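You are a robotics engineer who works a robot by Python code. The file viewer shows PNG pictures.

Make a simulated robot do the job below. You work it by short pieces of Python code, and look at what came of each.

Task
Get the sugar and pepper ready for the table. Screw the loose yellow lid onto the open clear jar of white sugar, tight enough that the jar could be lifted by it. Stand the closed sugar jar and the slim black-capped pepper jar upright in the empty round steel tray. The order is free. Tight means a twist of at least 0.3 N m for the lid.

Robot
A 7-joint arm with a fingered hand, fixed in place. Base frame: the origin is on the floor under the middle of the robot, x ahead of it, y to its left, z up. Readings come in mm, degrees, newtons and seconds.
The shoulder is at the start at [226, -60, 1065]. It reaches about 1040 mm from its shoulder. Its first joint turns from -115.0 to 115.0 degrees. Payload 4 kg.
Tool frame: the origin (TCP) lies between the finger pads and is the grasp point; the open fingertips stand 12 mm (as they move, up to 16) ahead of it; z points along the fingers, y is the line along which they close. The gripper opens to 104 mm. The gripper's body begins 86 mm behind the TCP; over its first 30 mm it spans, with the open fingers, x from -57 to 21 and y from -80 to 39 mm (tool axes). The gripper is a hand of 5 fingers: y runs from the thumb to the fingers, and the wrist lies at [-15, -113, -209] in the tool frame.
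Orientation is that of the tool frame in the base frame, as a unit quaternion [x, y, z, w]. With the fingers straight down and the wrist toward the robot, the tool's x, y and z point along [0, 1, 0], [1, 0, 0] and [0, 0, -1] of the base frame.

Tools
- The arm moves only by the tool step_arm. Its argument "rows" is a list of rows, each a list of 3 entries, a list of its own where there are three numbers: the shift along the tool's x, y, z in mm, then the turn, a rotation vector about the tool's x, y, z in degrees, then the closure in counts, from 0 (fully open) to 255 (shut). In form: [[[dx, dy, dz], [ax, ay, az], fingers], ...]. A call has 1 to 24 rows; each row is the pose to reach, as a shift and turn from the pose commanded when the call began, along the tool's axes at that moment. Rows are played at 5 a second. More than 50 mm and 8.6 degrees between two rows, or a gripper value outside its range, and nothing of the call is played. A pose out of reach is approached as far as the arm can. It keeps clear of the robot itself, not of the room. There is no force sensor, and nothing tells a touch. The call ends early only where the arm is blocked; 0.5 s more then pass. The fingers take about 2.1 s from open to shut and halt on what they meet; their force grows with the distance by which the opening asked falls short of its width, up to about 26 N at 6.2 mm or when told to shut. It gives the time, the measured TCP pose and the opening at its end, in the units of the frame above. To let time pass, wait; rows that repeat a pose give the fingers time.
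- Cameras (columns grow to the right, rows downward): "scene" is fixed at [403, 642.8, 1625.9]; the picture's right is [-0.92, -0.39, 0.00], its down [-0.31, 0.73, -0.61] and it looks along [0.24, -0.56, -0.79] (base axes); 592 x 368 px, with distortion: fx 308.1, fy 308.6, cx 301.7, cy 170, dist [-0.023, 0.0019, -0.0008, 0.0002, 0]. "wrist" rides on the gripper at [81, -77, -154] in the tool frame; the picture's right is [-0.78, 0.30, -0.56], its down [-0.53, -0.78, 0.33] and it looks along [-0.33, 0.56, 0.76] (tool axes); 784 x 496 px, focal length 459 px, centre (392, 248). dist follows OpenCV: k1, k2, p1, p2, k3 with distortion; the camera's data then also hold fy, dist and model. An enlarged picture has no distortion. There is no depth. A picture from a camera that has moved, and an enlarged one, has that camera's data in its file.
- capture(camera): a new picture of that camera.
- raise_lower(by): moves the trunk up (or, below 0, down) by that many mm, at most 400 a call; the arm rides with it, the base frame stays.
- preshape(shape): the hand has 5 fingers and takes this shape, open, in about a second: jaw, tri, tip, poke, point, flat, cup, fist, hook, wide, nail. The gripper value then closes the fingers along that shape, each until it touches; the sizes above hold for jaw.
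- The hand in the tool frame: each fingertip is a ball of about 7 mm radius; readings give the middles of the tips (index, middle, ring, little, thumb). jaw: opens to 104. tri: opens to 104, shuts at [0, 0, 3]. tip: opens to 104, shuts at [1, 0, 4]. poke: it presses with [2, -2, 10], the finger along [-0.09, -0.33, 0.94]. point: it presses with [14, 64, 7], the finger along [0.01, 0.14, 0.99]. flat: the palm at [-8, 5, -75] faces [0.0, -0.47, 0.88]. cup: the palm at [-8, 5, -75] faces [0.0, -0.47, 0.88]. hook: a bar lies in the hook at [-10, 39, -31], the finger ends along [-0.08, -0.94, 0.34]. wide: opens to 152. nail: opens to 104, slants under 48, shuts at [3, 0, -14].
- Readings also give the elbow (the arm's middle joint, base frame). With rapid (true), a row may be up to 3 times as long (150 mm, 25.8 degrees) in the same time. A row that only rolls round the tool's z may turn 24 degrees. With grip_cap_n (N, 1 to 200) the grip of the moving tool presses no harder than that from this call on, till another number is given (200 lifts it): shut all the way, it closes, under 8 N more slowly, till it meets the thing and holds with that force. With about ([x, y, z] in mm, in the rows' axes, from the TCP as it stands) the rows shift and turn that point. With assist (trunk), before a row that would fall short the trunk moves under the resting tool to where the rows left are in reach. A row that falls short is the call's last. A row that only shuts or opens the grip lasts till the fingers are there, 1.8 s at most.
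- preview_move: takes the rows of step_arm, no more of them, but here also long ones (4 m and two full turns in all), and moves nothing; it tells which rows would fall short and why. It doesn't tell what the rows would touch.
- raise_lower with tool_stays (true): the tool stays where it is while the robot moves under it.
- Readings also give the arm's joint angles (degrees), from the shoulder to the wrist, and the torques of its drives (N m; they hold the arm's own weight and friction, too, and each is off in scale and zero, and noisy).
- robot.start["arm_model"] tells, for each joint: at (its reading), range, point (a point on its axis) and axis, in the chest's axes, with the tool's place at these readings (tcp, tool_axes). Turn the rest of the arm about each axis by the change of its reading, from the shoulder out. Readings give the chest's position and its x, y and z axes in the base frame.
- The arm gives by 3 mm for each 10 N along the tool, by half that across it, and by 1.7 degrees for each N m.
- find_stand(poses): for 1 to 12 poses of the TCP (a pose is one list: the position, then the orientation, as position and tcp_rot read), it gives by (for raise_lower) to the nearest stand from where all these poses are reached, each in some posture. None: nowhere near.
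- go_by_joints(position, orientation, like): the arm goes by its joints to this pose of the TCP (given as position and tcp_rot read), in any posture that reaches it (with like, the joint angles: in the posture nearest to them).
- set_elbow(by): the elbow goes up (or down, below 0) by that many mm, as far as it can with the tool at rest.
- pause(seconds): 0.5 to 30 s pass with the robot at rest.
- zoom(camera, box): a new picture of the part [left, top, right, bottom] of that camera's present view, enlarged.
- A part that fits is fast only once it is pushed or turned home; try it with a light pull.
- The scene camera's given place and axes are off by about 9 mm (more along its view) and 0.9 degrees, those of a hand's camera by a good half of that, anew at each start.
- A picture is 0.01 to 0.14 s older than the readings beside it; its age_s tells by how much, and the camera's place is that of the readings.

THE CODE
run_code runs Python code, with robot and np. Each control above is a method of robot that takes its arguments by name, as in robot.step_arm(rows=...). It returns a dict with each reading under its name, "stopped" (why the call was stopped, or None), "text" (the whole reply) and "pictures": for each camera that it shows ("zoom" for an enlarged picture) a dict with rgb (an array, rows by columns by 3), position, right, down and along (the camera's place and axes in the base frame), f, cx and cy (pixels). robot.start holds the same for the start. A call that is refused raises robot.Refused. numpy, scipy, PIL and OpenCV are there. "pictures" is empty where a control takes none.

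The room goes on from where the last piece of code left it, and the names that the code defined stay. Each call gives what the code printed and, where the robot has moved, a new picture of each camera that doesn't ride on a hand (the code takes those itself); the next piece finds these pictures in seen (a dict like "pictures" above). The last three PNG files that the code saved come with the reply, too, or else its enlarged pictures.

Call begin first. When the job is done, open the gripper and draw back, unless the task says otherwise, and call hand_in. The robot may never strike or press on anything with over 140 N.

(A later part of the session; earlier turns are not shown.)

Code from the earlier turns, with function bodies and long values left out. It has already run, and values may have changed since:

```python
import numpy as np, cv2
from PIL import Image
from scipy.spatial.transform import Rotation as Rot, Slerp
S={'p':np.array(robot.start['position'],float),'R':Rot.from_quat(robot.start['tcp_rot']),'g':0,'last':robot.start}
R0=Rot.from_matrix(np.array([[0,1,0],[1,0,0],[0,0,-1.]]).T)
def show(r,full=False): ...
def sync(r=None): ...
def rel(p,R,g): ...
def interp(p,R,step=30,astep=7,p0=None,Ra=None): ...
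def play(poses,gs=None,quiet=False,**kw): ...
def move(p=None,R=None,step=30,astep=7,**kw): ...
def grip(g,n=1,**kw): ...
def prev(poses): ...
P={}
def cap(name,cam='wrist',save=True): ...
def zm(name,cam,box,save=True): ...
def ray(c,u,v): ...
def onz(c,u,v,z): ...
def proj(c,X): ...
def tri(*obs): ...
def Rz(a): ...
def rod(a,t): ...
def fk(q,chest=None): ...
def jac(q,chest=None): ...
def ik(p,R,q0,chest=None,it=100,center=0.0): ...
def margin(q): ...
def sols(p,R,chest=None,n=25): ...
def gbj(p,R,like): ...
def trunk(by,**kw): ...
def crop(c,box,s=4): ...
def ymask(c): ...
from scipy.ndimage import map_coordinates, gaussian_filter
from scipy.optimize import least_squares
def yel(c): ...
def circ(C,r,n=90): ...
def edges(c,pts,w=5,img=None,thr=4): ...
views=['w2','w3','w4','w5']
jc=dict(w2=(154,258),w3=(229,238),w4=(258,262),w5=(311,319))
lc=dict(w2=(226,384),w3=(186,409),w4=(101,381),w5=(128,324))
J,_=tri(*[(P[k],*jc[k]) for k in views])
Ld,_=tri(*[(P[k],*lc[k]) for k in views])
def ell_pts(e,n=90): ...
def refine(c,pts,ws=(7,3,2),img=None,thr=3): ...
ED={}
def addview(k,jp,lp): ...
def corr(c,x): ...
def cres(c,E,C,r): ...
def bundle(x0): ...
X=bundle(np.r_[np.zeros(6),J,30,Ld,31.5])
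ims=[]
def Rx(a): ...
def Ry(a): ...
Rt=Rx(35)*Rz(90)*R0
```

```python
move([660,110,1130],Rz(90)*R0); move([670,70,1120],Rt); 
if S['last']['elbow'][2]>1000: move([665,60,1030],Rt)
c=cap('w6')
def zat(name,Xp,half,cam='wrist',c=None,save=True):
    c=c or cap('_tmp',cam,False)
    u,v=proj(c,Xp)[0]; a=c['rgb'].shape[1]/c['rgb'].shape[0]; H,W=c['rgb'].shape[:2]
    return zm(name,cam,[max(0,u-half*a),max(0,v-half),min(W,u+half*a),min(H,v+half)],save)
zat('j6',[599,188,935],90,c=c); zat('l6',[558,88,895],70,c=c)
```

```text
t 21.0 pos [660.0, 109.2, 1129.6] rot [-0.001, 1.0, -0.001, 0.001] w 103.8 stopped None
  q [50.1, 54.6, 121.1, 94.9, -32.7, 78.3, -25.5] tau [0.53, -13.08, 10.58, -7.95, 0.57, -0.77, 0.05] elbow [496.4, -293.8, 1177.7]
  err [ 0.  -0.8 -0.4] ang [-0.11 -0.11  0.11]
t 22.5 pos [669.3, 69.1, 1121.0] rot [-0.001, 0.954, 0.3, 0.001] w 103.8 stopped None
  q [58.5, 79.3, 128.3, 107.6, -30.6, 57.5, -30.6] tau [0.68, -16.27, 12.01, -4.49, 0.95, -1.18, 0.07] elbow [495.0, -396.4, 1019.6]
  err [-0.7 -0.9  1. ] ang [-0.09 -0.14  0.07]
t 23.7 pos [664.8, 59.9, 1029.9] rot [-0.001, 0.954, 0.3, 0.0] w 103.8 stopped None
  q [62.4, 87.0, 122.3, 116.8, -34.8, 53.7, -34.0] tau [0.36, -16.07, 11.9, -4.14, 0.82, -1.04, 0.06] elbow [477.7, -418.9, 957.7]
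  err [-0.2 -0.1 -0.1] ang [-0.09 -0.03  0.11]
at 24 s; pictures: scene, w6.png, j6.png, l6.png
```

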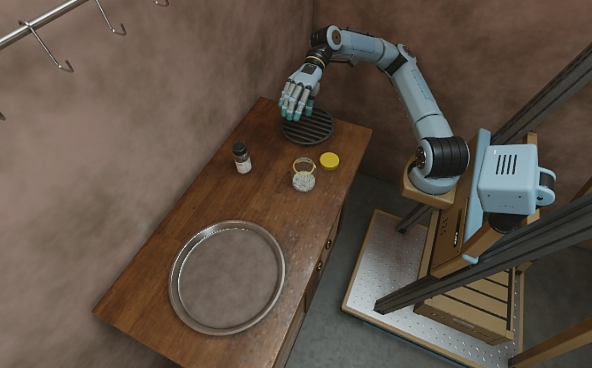

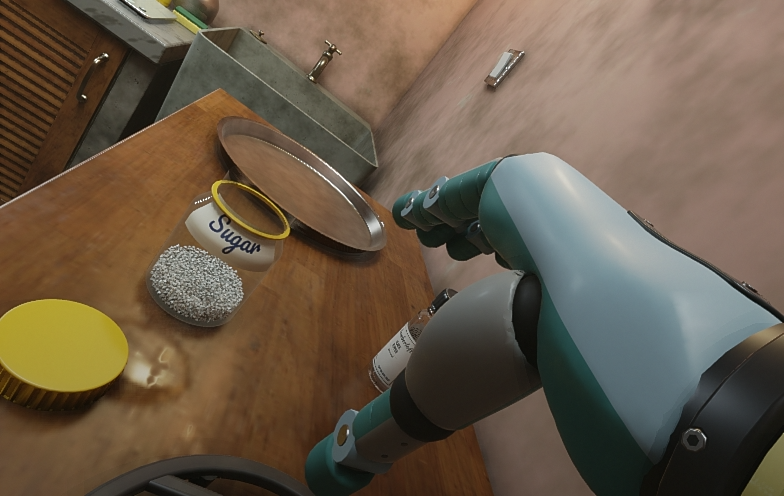

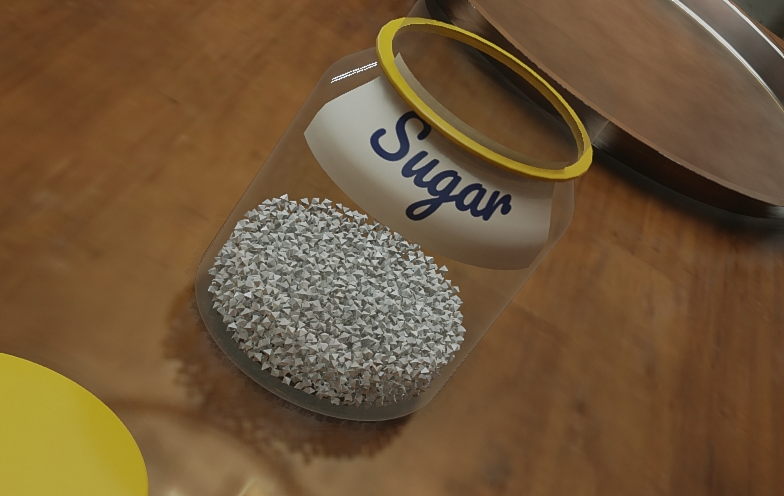

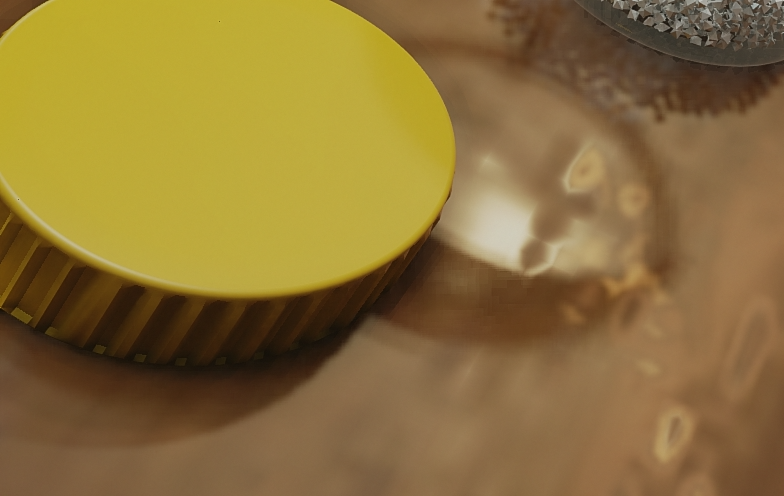

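```python
def auto(k,useJ=True,useL=True,ws=(9,4,2)):
    c=corr(P[k],X)
    for nm,o,u in (('J',X[6:10],useJ),('L',X[10:14],useL)):
        if not u: continue
        pts=proj(c,circ(o[:3],o[3])); H,W=c['rgb'].shape[:2]
        ED[k,nm]=refine(P[k],pts,ws)
def overlay(k,box=None,s=2,extra=()):
    im=cv2.resize(P[k]['rgb'],None,fx=s,fy=s,interpolation=cv2.INTER_CUBIC)
    for nm in 'JL':
        for p in ED.get((k,nm),[]): cv2.circle(im,tuple(np.round(p*s+(s-1)/2).astype(int)),1,(255,0,0),-1)
    for Xs in extra:
        for p in proj(corr(P[k],X),Xs): cv2.circle(im,tuple(np.round(p*s+(s-1)/2).astype(int)),1,(0,255,255),-1)
    if box: im=im[box[1]*s:box[3]*s,box[0]*s:box[2]*s]
    return im
auto('w6',useL=False); X=bundle(X)
zat('n6',[599,188,975],42,c=c)
move([665,70,1100],Rt); 
Rt2=Rx(-22)*Rz(90)*R0
move([660,130,1120],Rz(90)*R0); print(prev([([640,170,1100],Rt2)]))
move([640,170,1100],Rt2); cap('w7')
```

```text
cal [ 2.26  1.86 -6.71 -0.59  0.15  0.26] J [599.  186.8 981.8  28.6] L [558.2  88.2 910.3  29.1]
sd [1.38 1.17 1.81 0.2  0.18 0.22 0.3  0.29 0.7  0.16 0.3  0.28 1.14 0.18]
w2 J 90 0.25 | w2 L 83 0.76 | w3 J 90 0.15 | w3 L 86 0.49 | w4 J 90 0.34 | w4 L 90 0.59 | w5 J 90 0.54 | w5 L 90 0.54 | w6 J 90 0.39 | 
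t 24.9 pos [664.4, 68.5, 1100.5] rot [-0.001, 0.954, 0.299, 0.001] w 103.8 stopped None
  q [59.5, 81.3, 126.9, 110.8, -31.8, 56.0, -30.9] tau [0.12, -15.67, 12.4, -4.44, 0.88, -1.27, 0.13] elbow [492.7, -401.2, 1006.9]
  err [-0.6 -1.5  0.5] ang [-0.2  -0.14  0.07]
t 26.6 pos [658.1, 128.2, 1119.9] rot [0.002, 1.0, -0.001, -0.001] w 103.8 stopped None
  q [48.3, 54.1, 119.6, 96.2, -33.4, 75.9, -23.9] tau [-0.09, -13.43, 10.64, -8.38, 0.44, -0.8, 0.0] elbow [499.7, -285.2, 1182.7]
  err [-1.9 -1.8 -0.1] ang [-0.11  0.11 -0.23]
every row is in reach
fingertips at the last pose, as now bent (base frame): [[634.0, 221.0, 1076.0], [651.0, 222.0, 1074.0], [668.0, 223.0, 1078.0], [683.0, 228.0, 1096.0], [640.0, 113.0, 1121.0]]
t 27.8 pos [639.6, 168.3, 1102.0] rot [0.002, 0.981, -0.193, -0.002] w 103.8 stopped None
  q [35.7, 41.4, 107.5, 91.5, -34.6, 86.5, -20.9] tau [0.15, -11.63, 9.17, -9.55, 0.37, -0.31, 0.13] elbow [494.7, -187.9, 1244.6]
  err [-0.4 -1.7  2. ] ang [-0.26  0.18 -0.27]
at 28 s; pictures: scene, n6.png, w7.png
```

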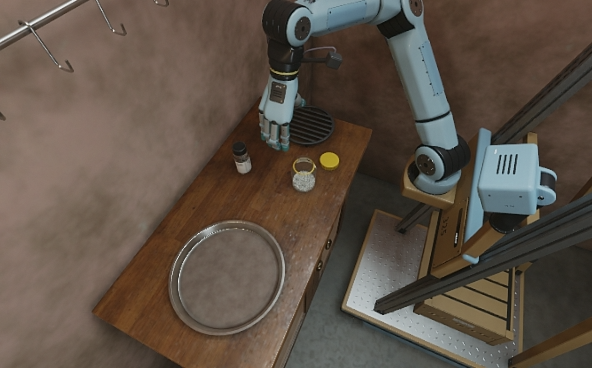

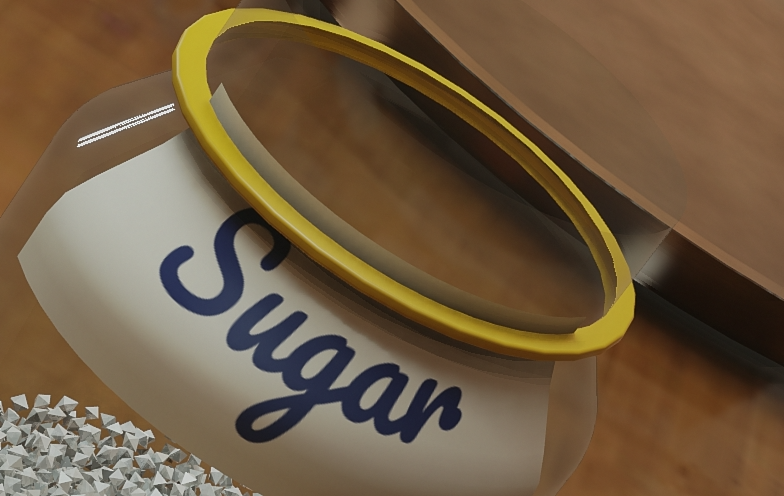

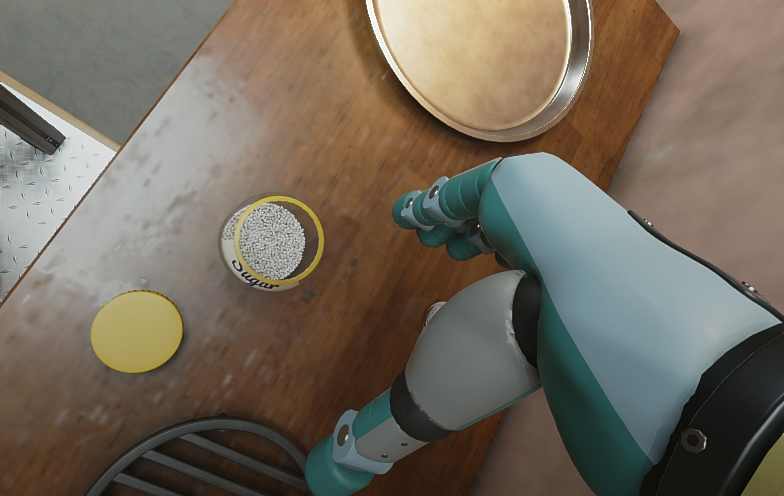

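```python
auto('w7'); X=bundle(X)
Jc=X[6:9]
def boost(c,g=3,s=25):
    a=c['rgb'].astype(float); b=gaussian_filter(a,(s,s,0)); return np.clip(128+g*(gaussian_filter(a,(.7,.7,0))-b),0,255).astype(np.uint8)
Image.fromarray(boost(P['j6'],5,8)).resize((1568,992)).save('m.png')
Image.fromarray(overlay('n6',s=2,extra=[circ(Jc,28.6),circ(Jc+[0,0,14],25.5)])).save('m2.png')
print('corner',tri(*[(corr(P[k],X),u,v) for k,u,v in (('w0',189,100),('w1',315,161),('w3',533,455))]))
print('corner2',tri(*[(corr(P[k],X),u,v) for k,u,v in (('w4',536,127),('w7',679,33))]))
```

```text
cal [ 1.1   2.54 -6.82 -0.27  0.19 -0.27] J [598.4 187.2 981.1  28.7] L [559.   87.9 910.1  29. ]
sd [1.07 0.95 1.36 0.17 0.16 0.19 0.25 0.26 0.37 0.14 0.24 0.26 0.76 0.16]
w2 J 90 0.28 | w2 L 83 0.83 | w3 J 90 0.21 | w3 L 86 0.46 | w4 J 90 0.29 | w4 L 90 0.45 | w5 J 90 0.71 | w5 L 90 0.72 | w6 J 90 0.52 | w7 J 90 0.59 | w7 L 90 0.69 | 
corner (array([ 891.42606379, -100.03825083,  898.30480733]), [0.9, 0.9, 0.2])
corner2 (array([878.72633368, 668.24826433, 911.90322581]), [0.2, 0.2])
at 28 s; pictures: m.png, m2.png
```

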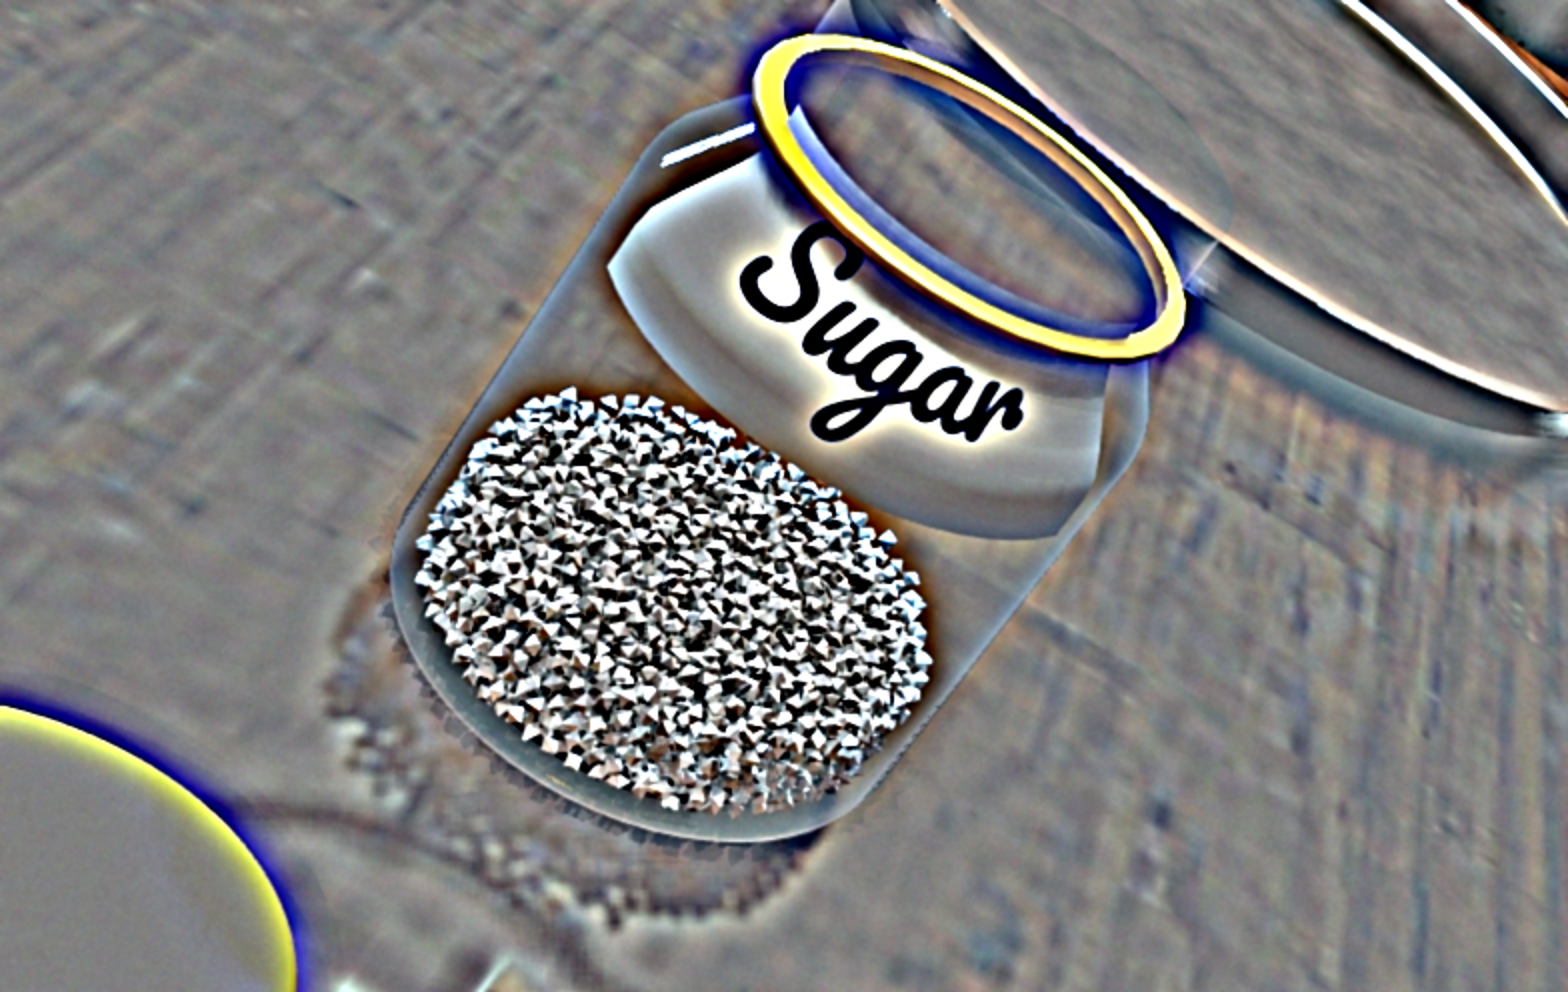

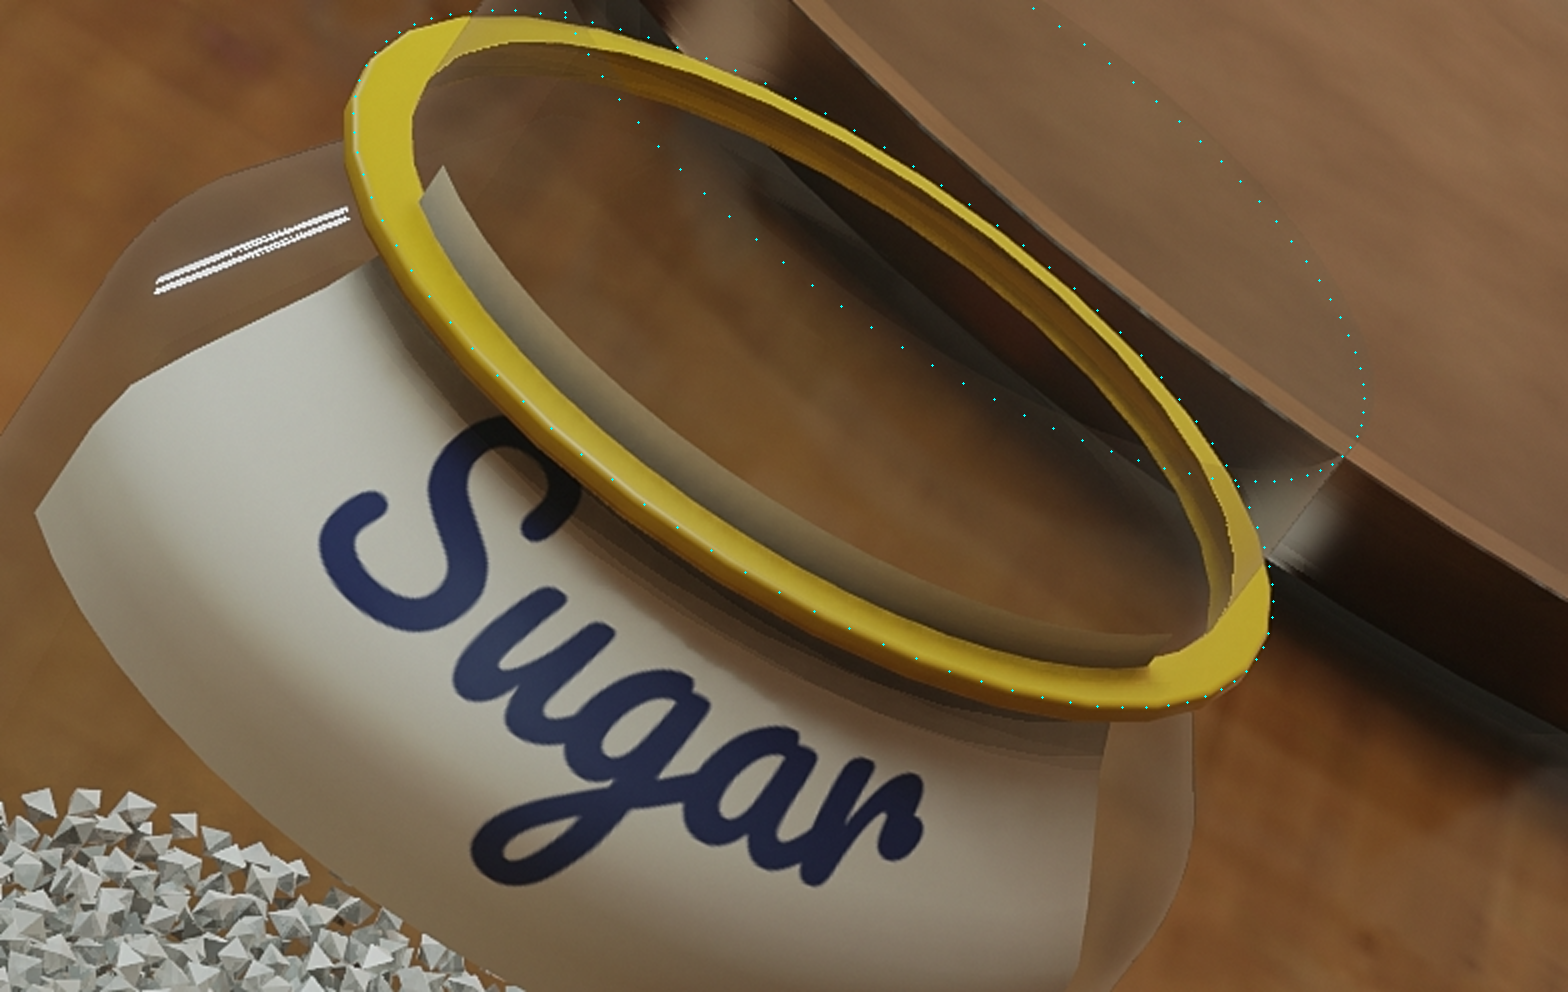

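```python
def fitc(obs,x0,fix=None):
    def f(x): 
        o=[cres(corr(P[k],X) if k[0]!='s' else P[k],np.array(E,float),x[:3],x[3]) for k,E in obs]
        if fix: o+= [np.array([(x[i]-v)*10 for i,v in fix.items()])]
        return np.concatenate(o)
    s=least_squares(f,x0); return s.x.round(1),np.abs(s.fun).max().round(1)
top=[(0,42),(60,0),(350,0),(420,65),(455,155),(430,230),(350,282),(240,298),(130,280),(50,238),(0,187)]
print('lid top',fitc([('l6',top)],X[10:14],{2:910.5}))
lt=fitc([('l6',top)],X[10:14],{2:910.5})[0]
print('lid bot',fitc([('l6',[(10,315),(50,335),(100,354),(140,363),(185,366),(222,364),(262,357),(330,338)])],X[10:14]-[0,0,15,0],{0:lt[0],1:lt[1],3:lt[3]+0.3}))
print('jar bot',fitc([('j6',[(197,290),(210,333),(250,378),(300,405),(370,420),(410,415)])],[598,187,897,32],{0:598.4,1:187.2}))
# pepper cap top
pc=[(410,67),(372,90),(366,120),(378,155),(415,187),(465,206),(505,196),(523,165),(510,122),(465,83)]
print('pep',fitc([('p2',pc),('w3',[(421,155),(410,160),(437,172),(434,162),(408,170),(417,185)])],[780,200,990,20]))
print('pep tri',tri((corr(P['p2'],X),444,137),(corr(P['w3'],X),423,172)))
print('pep tri',tri((corr(P['p2'],X),444,137),(P['z0'],105,136)))
print('scene check jar',onz(P['z0'],347,209,981),'lid',onz(P['z0'],443,185,910))
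Image.fromarray(np.hstack([np.array(crop(P['w4'],(280,0,500,210),3)),np.array(crop(P['w6'],(190,80,410,290),3))])).save('m.png')
```

```text
lid top (array([559. ,  91. , 910.5,  28.9]), np.float64(1.4))
lid bot (array([559. ,  91. , 896.4,  29.2]), np.float64(0.4))
jar bot (array([598.4, 187.2, 901.3,  32.7]), np.float64(0.7))
pep (array([ 774.3,  210.6, 1005.6,   17.7]), np.float64(2.0))
pep tri (array([ 775.41051665,  211.20092041, 1003.84102262]), [0.1, 0.1])
pep tri (array([ 765.78109909,  209.07564388, 1016.95258051]), [2.2, 2.2])
scene check jar [595.79048262 175.01954126 981.        ] lid [555.41334877  70.73572216 910.        ]
at 28 s; pictures: m.png
```

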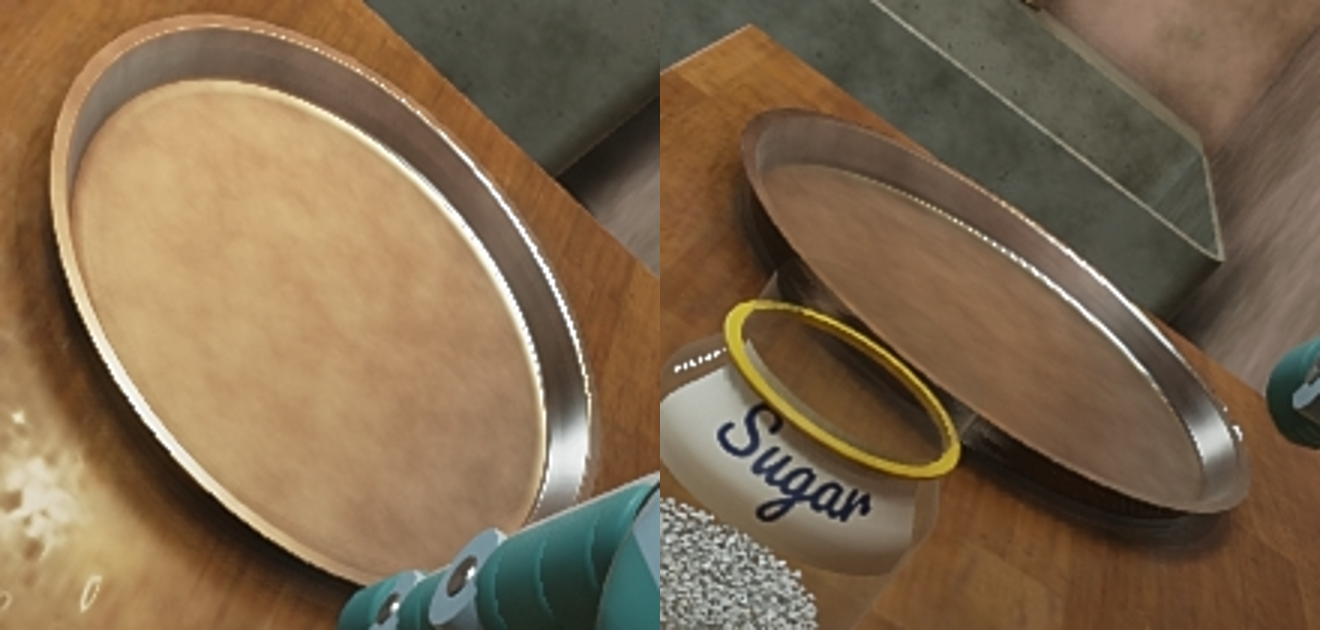

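```python
move([600,120,1100],Rz(90)*R0)
r=robot.preshape(shape='tri'); S['last']=r; print(r['fingertips'],r['gripper_width'])
for g in (40,70,100,130,160):
    r=grip(g,quiet=True); print(g,r['gripper_width'])
    if g==100: cap('h1')
grip(40,quiet=True)
```

```text
t 29.7 pos [599.8, 118.6, 1101.2] rot [0.0, 1.0, 0.0, -0.001] w 103.8 stopped None
  q [55.4, 55.2, 125.6, 107.5, -32.1, 71.6, -19.4] tau [-0.33, -11.88, 9.98, -8.67, 0.32, -0.86, 0.01] elbow [472.4, -315.9, 1178.0]
  err [-0.2 -1.4  1.2] ang [0.   0.11 0.  ]
[[7.8, 57.8, 3.2], [-8.9, 58.5, 3.7], [-25.2, -7.5, -52.7], [-35.2, -9.2, -56.5], [0.7, -59.9, 1.5]] 102.1
  tips [[8.4, 51.4, 3.8], [-9.5, 51.0, 3.8], [-24.8, -7.6, -55.2], [-36.2, -9.1, -62.1], [0.1, -50.8, 2.1]]
40 89.0
  tips [[8.4, 44.0, 4.6], [-8.7, 45.2, 4.2], [-24.8, -7.6, -55.2], [-36.2, -9.1, -62.1], [-0.4, -44.7, 2.9]]
70 74.3
  tips [[8.8, 39.7, 4.5], [-9.0, 38.8, 3.8], [-24.8, -7.6, -55.2], [-36.1, -8.1, -61.2], [0.2, -39.8, 3.2]]
100 63.1
  tips [[8.4, 31.6, 3.6], [-8.6, 32.0, 4.2], [-24.8, -7.6, -55.2], [-36.1, -7.8, -62.1], [-0.6, -32.8, 3.3]]
130 49.7
  tips [[8.3, 25.8, 4.1], [-8.9, 26.1, 4.2], [-24.8, -7.6, -55.2], [-35.4, -7.5, -62.3], [0.0, -26.4, 3.1]]
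160 37.6
  tips [[8.8, 50.9, 3.9], [-9.4, 51.0, 4.8], [-24.8, -7.6, -55.2], [-35.4, -7.5, -62.3], [0.0, -51.6, 3.8]]
at 38 s; pictures: scene, h1.png
```

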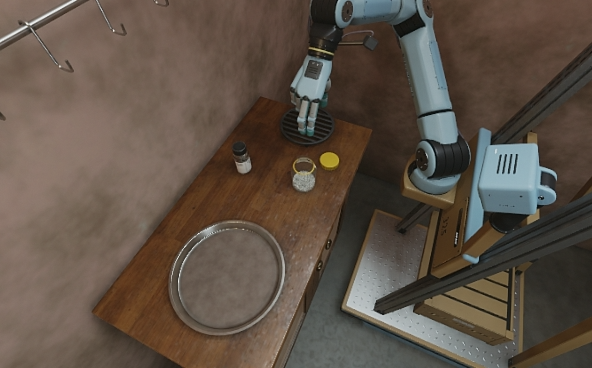

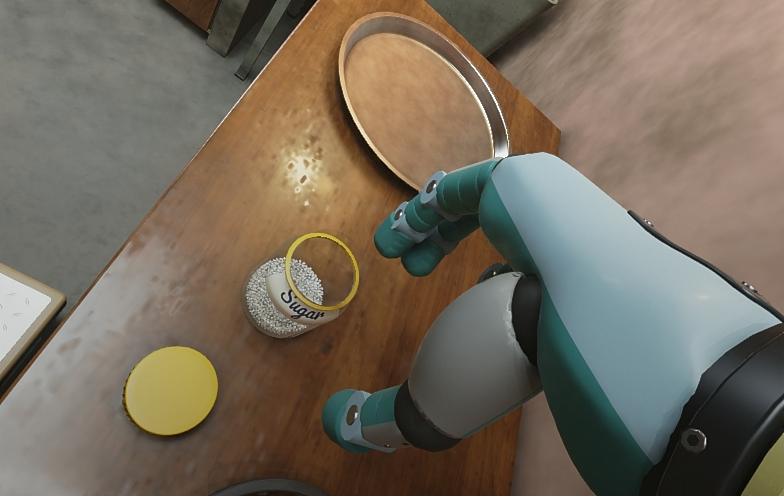

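```python
Rl=Rz(100)*R0
print(prev([([559,88,1050],Rl),([559,88,912],Rl)]))
move([559,88,1050],Rl); move([559,88,960],Rl); c=cap('w8')
print(onz(corr(c,X),392,248,914))
Image.fromarray(overlay('w8',s=2,extra=[circ([559,88,914],29),circ([559,88,900],29.3),circ(X[6:9],28.7)])).save('m.png')
```

```text
every row is in reach
fingertips at the last pose, as now bent (base frame): [[541.0, 134.0, 908.0], [559.0, 137.0, 908.0], [585.0, 83.0, 968.0], [596.0, 84.0, 975.0], [568.0, 34.0, 910.0]]
t 38.7 pos [558.6, 86.1, 1049.1] rot [-0.086, 0.996, 0.0, 0.001] w 86.8 stopped None
  q [58.1, 63.3, 128.4, 117.6, -31.9, 72.6, -24.6] tau [0.08, -12.36, 9.58, -8.49, 0.61, -0.83, 0.11] elbow [473.0, -358.7, 1128.5]
  err [-0.4 -1.9 -0.9] ang [ 0.01 -0.11 -0.13]
t 39.7 pos [559.5, 87.0, 960.1] rot [-0.086, 0.996, 0.0, 0.0] w 86.8 stopped None
  q [59.5, 68.1, 120.6, 128.0, -38.9, 64.2, -25.0] tau [0.99, -12.44, 10.24, -7.58, 0.4, -0.85, 0.02] elbow [478.8, -374.9, 1092.0]
  err [ 0.5 -1.   0.1] ang [ 0.    0.   -0.13]
[553.95396673 154.01721648 914.        ]
at 40 s; pictures: scene, w8.png, m.png
```

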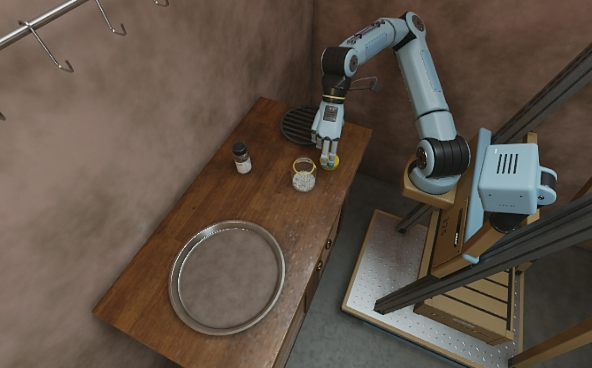

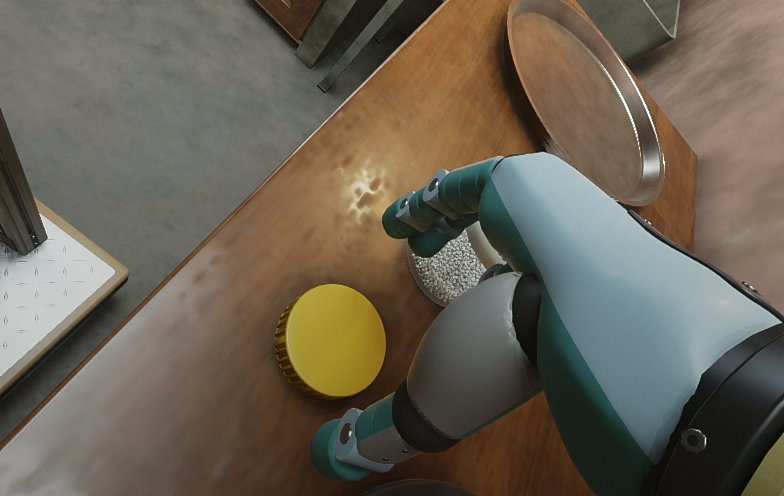

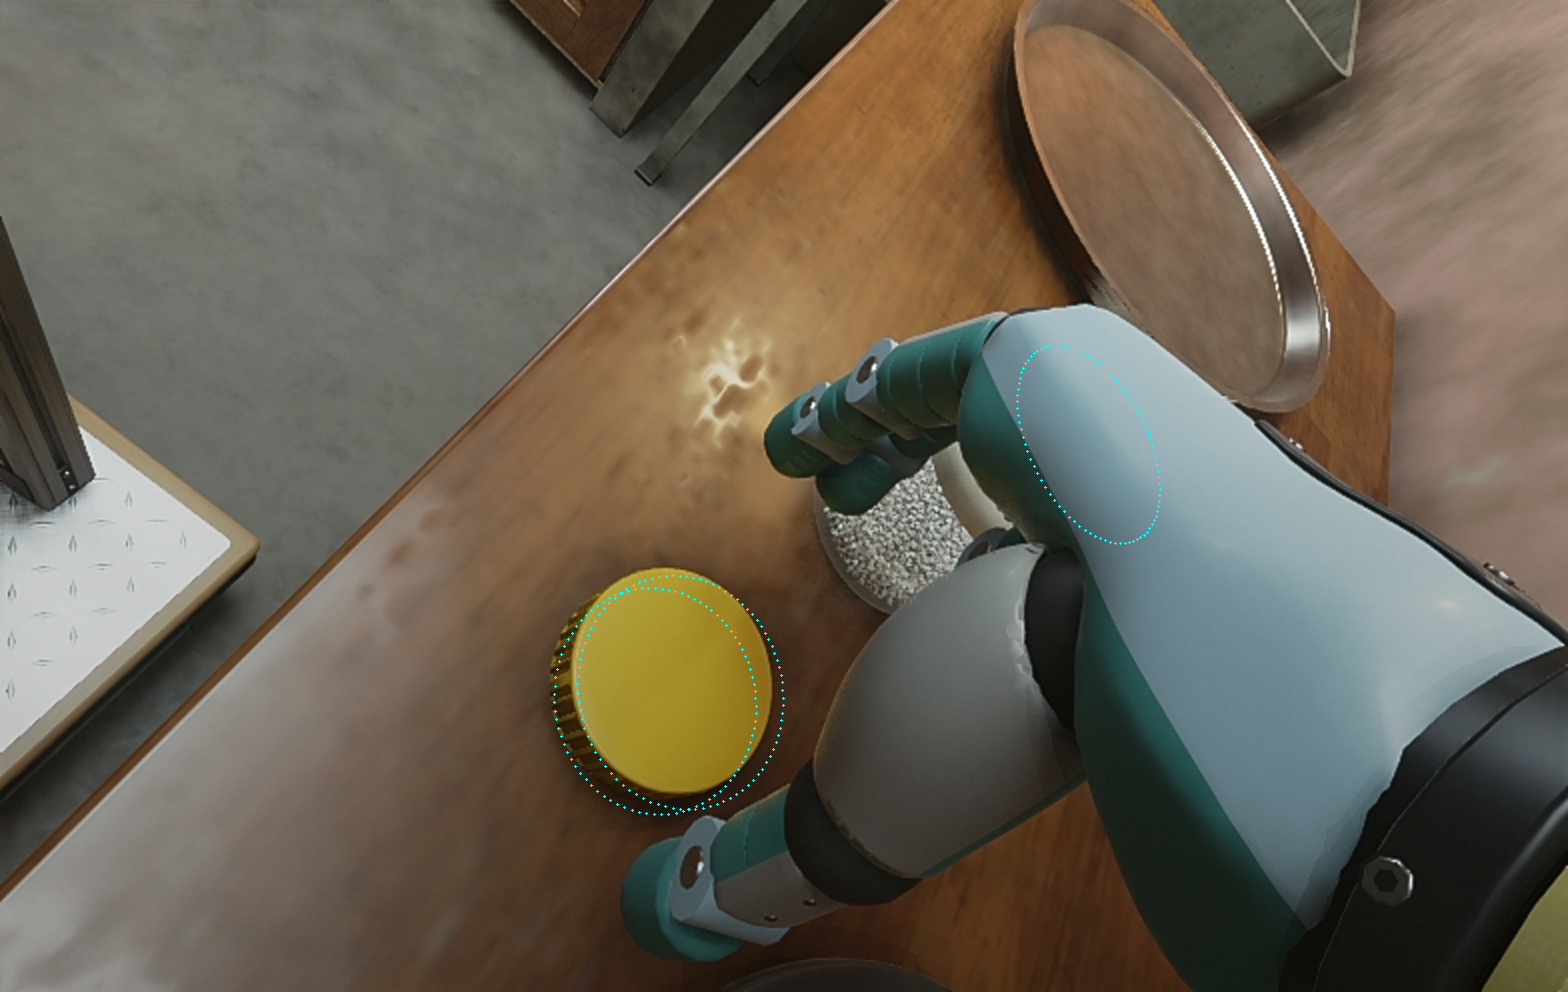

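```python
def lum(c):
    a=c['rgb'].astype(float); return gaussian_filter(a[...,0]+a[...,1]-a[...,2],0.6)
def lidedge(k,ws=(9,4,2),C=None):
    C=np.array([559,88,913.]) if C is None else C
    pts=proj(corr(P[k],X),circ(C,28.7)); H,W=P[k]['rgb'].shape[:2]
    ED[k,'L']=refine(P[k],pts,ws,img=lum(P[k]),thr=5)
for k in ('w2','w3','w4','w5','w7','w8','h1'): lidedge(k)
auto('h1',useL=False)
ED['l6','L']=np.array(top,float)
X=bundle(X)
ims=[]
for k in ('w2','w3','w4','w5','w7','w8'):
    u,v=ED[k,'L'].mean(0).astype(int); ims.append(overlay(k,(u-70,v-70,u+70,v+70),3))
Image.fromarray(np.vstack([np.hstack(ims[:3]),np.hstack(ims[3:])])).save('m.png')
```

```text
cal [  2.43   5.57 -11.12   0.07   0.36   0.37] J [599.2 187.1 981.9  29.1] L [558.6  87.7 912.4  28.8]
sd [0.55 0.65 0.63 0.11 0.1  0.09 0.16 0.16 0.26 0.08 0.17 0.15 0.34 0.08]
w2 J 90 0.42 | w2 L 89 0.3 | w3 J 90 0.25 | w3 L 87 0.45 | w4 J 90 0.31 | w4 L 89 0.34 | w5 J 90 0.39 | w5 L 90 0.48 | w6 J 90 0.86 | w7 J 90 0.87 | w7 L 89 0.78 | w8 L 89 0.75 | h1 L 90 0.62 | h1 J 90 0.64 | l6 L 11 0.69 |
at 40 s; pictures: m.png
```

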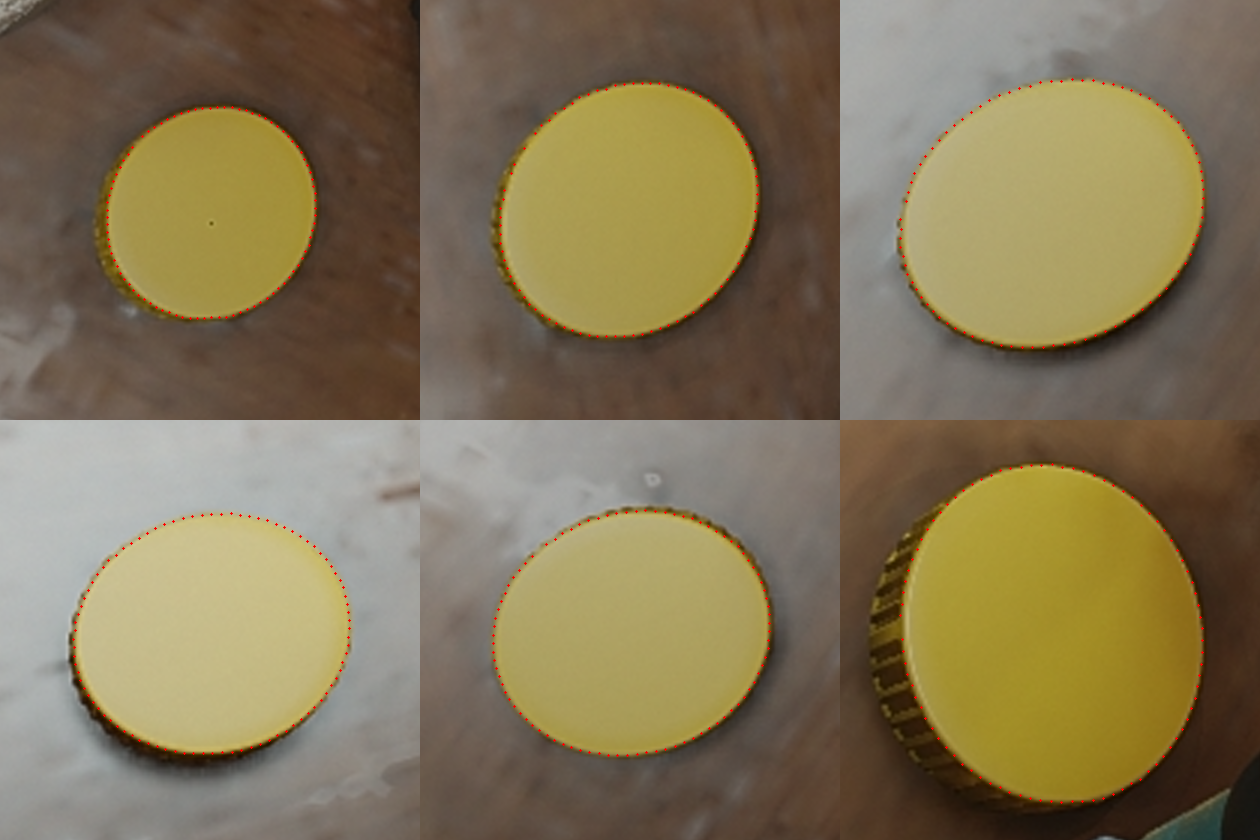

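```python
def corr(c,x):
    M=np.array([c['right'],c['down'],c['along']]).T
    M2=M@Rot.from_rotvec(np.radians(x[3:6])).as_matrix(); d=dict(c)
    d['position']=c['position']+M@x[:3]; d['right'],d['down'],d['along']=M2.T
    if len(x)>14: d['f']=c['f']*(1+x[14]/100)
    return d
def bundle(x0,fs=1.0):
    def f(x):
        out=[x[:3]/4*0.7,x[3:6]/0.4*0.7,[x[14]/fs*0.7]]
        for (k,nm),E in ED.items():
            o=x[6:10] if nm=='J' else x[10:14]
            out.append(cres(corr(P[k],x),E,o[:3],o[3])/np.sqrt(len(E))*1.7)
        return np.concatenate(out)
    s=least_squares(f,x0); x=s.x
    cov=np.linalg.inv(s.jac.T@s.jac)*0.49
    print('cost',round(s.cost,1),'cal',x[:6].round(2),x[14].round(2),'J',x[6:10].round(1),'L',x[10:14].round(1)); print('sd',np.sqrt(np.diag(cov)).round(2))
    for (k,nm),E in ED.items():
        o=x[6:10] if nm=='J' else x[10:14]; print(k,nm,np.sqrt(np.mean(cres(corr(P[k],x),E,o[:3],o[3])**2)).round(2),end=' | ')
    print(); return x
Xa=bundle(np.r_[X[:14],0],0.01); Xb=bundle(np.r_[X[:14],0],1.5)
for k in ('w2','w3','w4','w5','w6','l6','w7','h1','w8'): print(k,P[k]['position'],P[k]['f'],P[k]['age_s'])
```

```text
cost 9.9 cal [ 2.81  5.23 -9.92  0.02  0.22  0.29] -0.0 J [599.1 187.1 981.7  29. ] L [558.6  87.8 912.6  28.7]
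sd [1.19 1.33 1.41 0.23 0.2  0.19 0.38 0.38 0.59 0.2  0.37 0.36 0.78 0.18
 0.01]
w2 J 0.39 | w2 L 0.28 | w3 J 0.22 | w3 L 0.46 | w4 J 0.31 | w4 L 0.39 | w5 J 0.42 | w5 L 0.45 | w6 J 0.76 | w7 J 0.89 | w7 L 0.77 | w8 L 0.93 | h1 L 0.62 | h1 J 0.65 | l6 L 0.74 | 
cost 9.8 cal [ 2.52  5.34 -8.51  0.07  0.32  0.29] -0.74 J [599.1 187.2 981.9  29. ] L [558.6  87.8 912.8  28.7]
sd [1.23 1.33 2.19 0.24 0.24 0.19 0.38 0.41 0.63 0.21 0.37 0.36 0.82 0.18
 0.88]
w2 J 0.38 | w2 L 0.24 | w3 J 0.21 | w3 L 0.49 | w4 J 0.3 | w4 L 0.4 | w5 J 0.42 | w5 L 0.45 | w6 J 0.82 | w7 J 0.88 | w7 L 0.76 | w8 L 0.93 | h1 L 0.63 | h1 J 0.62 | l6 L 0.76 | 
w2 [ 481.6  170.6 1315.3] 459.2 0.018
w3 [ 486.5  101.6 1276.5] 459.2 0.043
w4 [ 558.1   50.8 1275.1] 459.2 0.032
w5 [ 616.    35.5 1272.8] 459.2 0.021
w6 [ 580.6  -93.8 1113. ] 459.2 0.018
l6 [ 580.6  -93.8 1113. ] 1627.0 0.018
w7 [ 557.9  155.4 1273. ] 459.2 0.046
h1 [ 516.5   41.1 1254.9] 459.2 0.047
w8 [ 488.9   -3.1 1113.9] 459.2 0.029
at 40 s; pictures: none, as the robot has not moved
```

```python
X=Xb
def wrench(r,base):
    dt=np.array(r['joint torques'])-np.array(base['joint torques']); Jm=jac(r['joint angles'],r['chest position'])
    return -np.linalg.lstsq(Jm.T,dt,rcond=None)[0]
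move([558.6,88.5,925],Rl,step=15); b=move([558.6,88.5,918],Rl); cap('w9')
for z in (915,913,911,909.5):
    r=move([558.6,88.5,z],Rl,quiet=True); print(z,r['position'],r['joint torques'],wrench(r,b).round(1),r['fingertips'][0],r['fingertips'][4])
    if r['position'][2]-z>1.5: break
cap('w10'); zm('s','scene',[295,130,365,190])
```

```text
t 40.8 pos [558.7, 86.9, 924.7] rot [-0.086, 0.996, 0.0, 0.0] w 86.8 stopped None
  q [59.7, 69.3, 116.7, 131.3, -42.1, 60.7, -25.3] tau [0.69, -12.7, 10.28, -7.06, 0.42, -0.89, 0.09] elbow [481.4, -377.9, 1084.5]
  err [ 0.1 -1.6 -0.3] ang [-0.    0.   -0.13]
t 41.4 pos [559.4, 86.8, 918.6] rot [-0.086, 0.996, 0.0, 0.0] w 86.8 stopped None
  q [59.9, 69.6, 116.0, 131.9, -42.7, 60.1, -25.4] tau [0.72, -13.12, 10.36, -6.45, 0.44, -0.88, 0.02] elbow [483.2, -382.1, 1078.5]
  err [ 0.8 -1.7  0.6] ang [ 0.    0.   -0.13]
915 [558.1, 85.3, 915.8] [-0.06, -13.0, 10.35, -6.7, 0.46, -0.82, 0.12] [-1.5 -1.8 -0.4  0.3 -0.4 -0.4] [8.8, 50.9, 3.9] [0.0, -51.6, 3.8]
913 [558.2, 87.4, 912.8] [0.73, -12.68, 10.39, -7.07, 0.34, -0.86, 0.08] [-1.6  0.4 -0.5 -0.2 -0.3 -0.3] [8.8, 50.9, 3.9] [0.0, -51.6, 3.8]
911 [558.9, 86.3, 911.4] [0.7, -12.84, 10.23, -6.71, 0.26, -0.69, -0.06] [-1.4  0.6  0.1 -0.1 -0.2 -0.3] [8.8, 50.9, 3.9] [0.0, -51.6, 3.8]
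909.5 [558.3, 85.7, 912.7] [0.03, -12.98, 8.89, -5.97, -0.18, -0.3, 0.15] [-2.5 -2.   4.1  0.4 -0.3 -0.3] [8.8, 50.9, 3.9] [0.0, -51.6, 3.8]
at 43 s; pictures: scene, w9.png, w10.png, s.png
```

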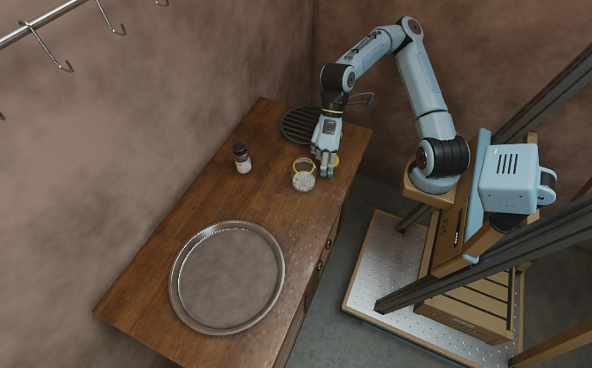

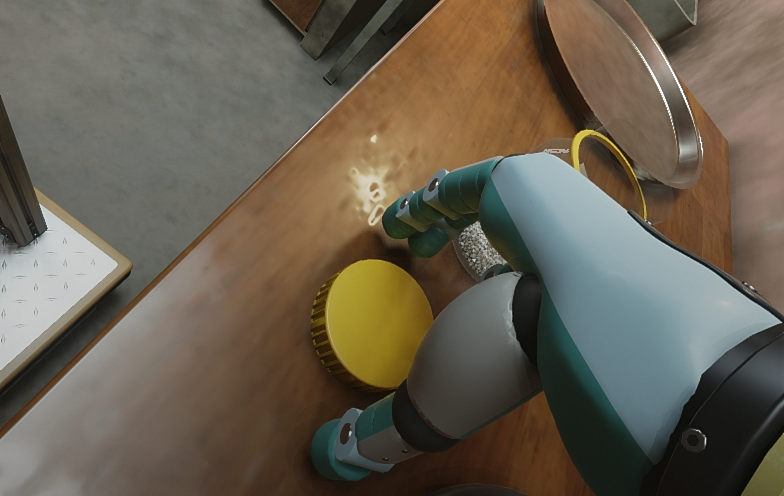

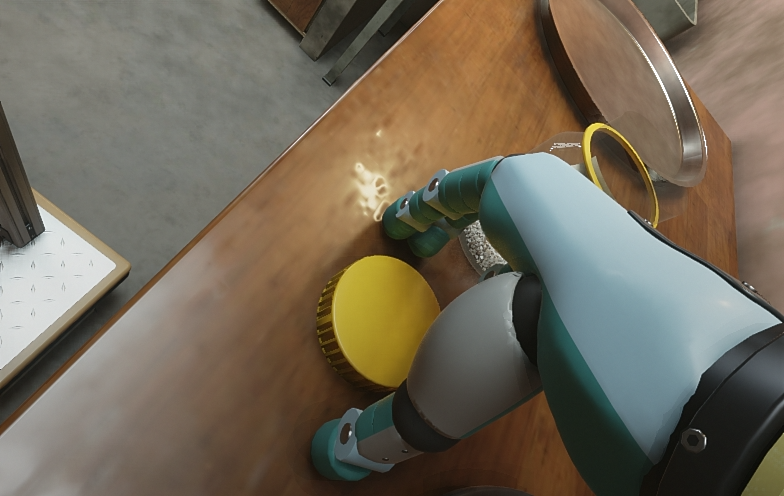

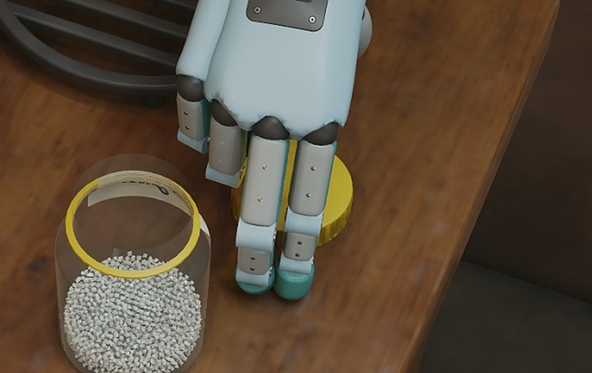

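```python
S['p']=S['p']+np.array([0,-1.7,0.2])
move([558.6,87.8,912.3],Rl)
grip(85); grip(150,grip_cap_n=8); r=grip(255,grip_cap_n=200)
cap('w11')
```

```text
t 44.3 pos [557.8, 87.3, 912.1] rot [-0.086, 0.996, -0.001, 0.0] w 87.0 stopped None
  q [59.5, 70.0, 115.5, 132.4, -43.6, 59.8, -24.9] tau [0.66, -13.16, 11.45, -6.59, 0.55, -0.86, 0.08] elbow [485.5, -381.5, 1076.8]
  err [-0.8 -0.5 -0.2] ang [-0.11 -0.01 -0.13]
t 45.5 pos [557.7, 87.3, 912.2] rot [-0.086, 0.996, -0.001, 0.0] w 67.8 stopped None
  q [59.6, 70.0, 115.5, 132.4, -43.6, 59.8, -24.9] tau [0.04, -12.88, 10.67, -7.59, 0.48, -0.83, 0.01] elbow [485.5, -381.5, 1076.8]
  err [-0.9 -0.5 -0.1] ang [-0.11 -0.01 -0.13]
  tips [[8.6, 42.4, 3.9], [-9.0, 42.5, 3.8], [-24.8, -7.6, -55.2], [-35.4, -7.5, -62.3], [-0.3, -40.1, 3.3]]
t 47.1 pos [557.7, 87.3, 912.2] rot [-0.086, 0.996, -0.001, 0.0] w 49.9 stopped None
  q [59.6, 70.0, 115.5, 132.4, -43.6, 59.8, -24.9] tau [0.36, -13.1, 11.18, -7.12, 0.48, -0.79, 0.12] elbow [485.5, -381.5, 1076.8]
  err [-0.9 -0.5 -0.1] ang [-0.11 -0.01 -0.13]
  tips [[7.8, 31.8, 3.8], [-8.8, 32.1, 4.2], [-24.0, -6.6, -61.9], [-35.7, -8.2, -67.7], [-0.2, -33.9, 3.0]]
t 47.9 pos [557.7, 87.3, 912.1] rot [-0.086, 0.996, -0.001, 0.0] w 44.8 stopped None
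  q [59.6, 70.0, 115.5, 132.4, -43.6, 59.8, -24.9] tau [0.14, -13.18, 10.68, -6.88, 0.45, -0.75, 0.05] elbow [485.5, -381.5, 1076.8]
  err [-0.9 -0.5 -0.2] ang [-0.11 -0.01 -0.13]
  tips [[8.1, 30.9, 3.6], [-9.6, 32.3, 3.2], [-25.0, -5.2, -65.4], [-36.2, -6.3, -69.9], [0.5, -32.5, 2.3]]
at 48 s; pictures: scene, w11.png
```

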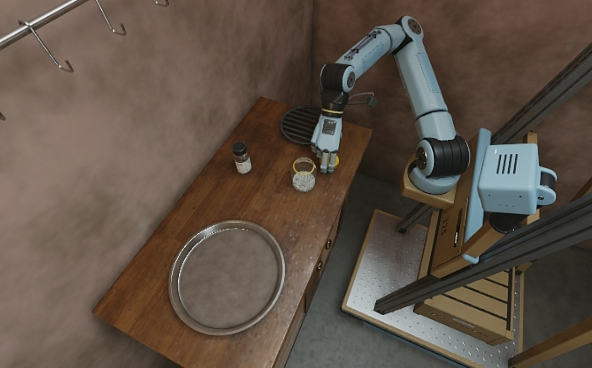

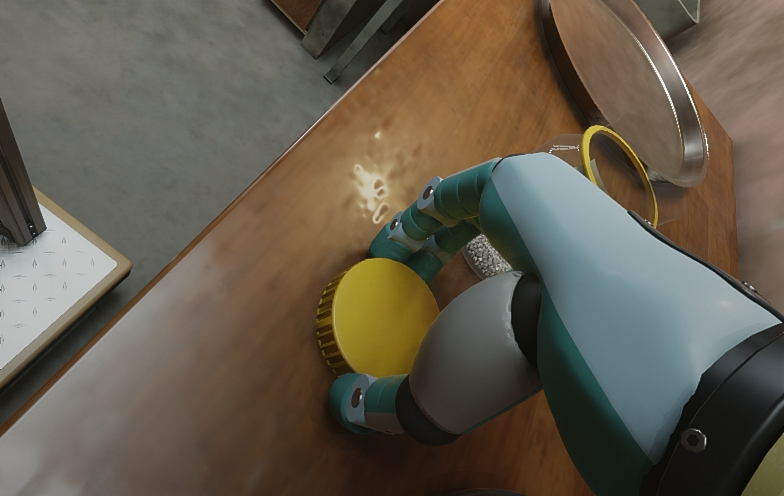

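```python
zm('g0','wrist',[250,220,520,450])
move([558.6,87.8,935],Rl,step=8); r=grip(255); zm('g1','wrist',[250,220,520,450]); cap('w12')
```

```text
t 49.0 pos [559.1, 87.7, 934.4] rot [-0.086, 0.996, -0.001, 0.0] w 44.5 stopped None
  q [59.5, 68.9, 118.0, 130.4, -41.2, 61.7, -25.0] tau [-0.24, -13.69, 10.75, -7.9, 0.62, -0.67, 0.09] elbow [480.2, -376.0, 1083.3]
  err [ 0.5 -0.1 -0.6] ang [-0.11 -0.01 -0.13]
t 49.2 pos [559.1, 87.8, 934.5] rot [-0.086, 0.996, -0.001, 0.0] w 44.5 stopped None
  q [59.5, 68.9, 118.0, 130.3, -41.2, 61.7, -25.0] tau [0.18, -12.8, 10.67, -7.31, 0.53, -0.81, 0.06] elbow [480.2, -376.0, 1083.3]
  err [ 0.5  0.  -0.5] ang [-0.11 -0.01 -0.13]
  tips [[8.1, 30.9, 3.6], [-9.6, 32.3, 3.2], [-25.0, -5.2, -65.4], [-36.2, -6.3, -69.9], [1.4, -32.0, 3.2]]
at 49 s; pictures: scene, g0.png, g1.png, w12.png
```

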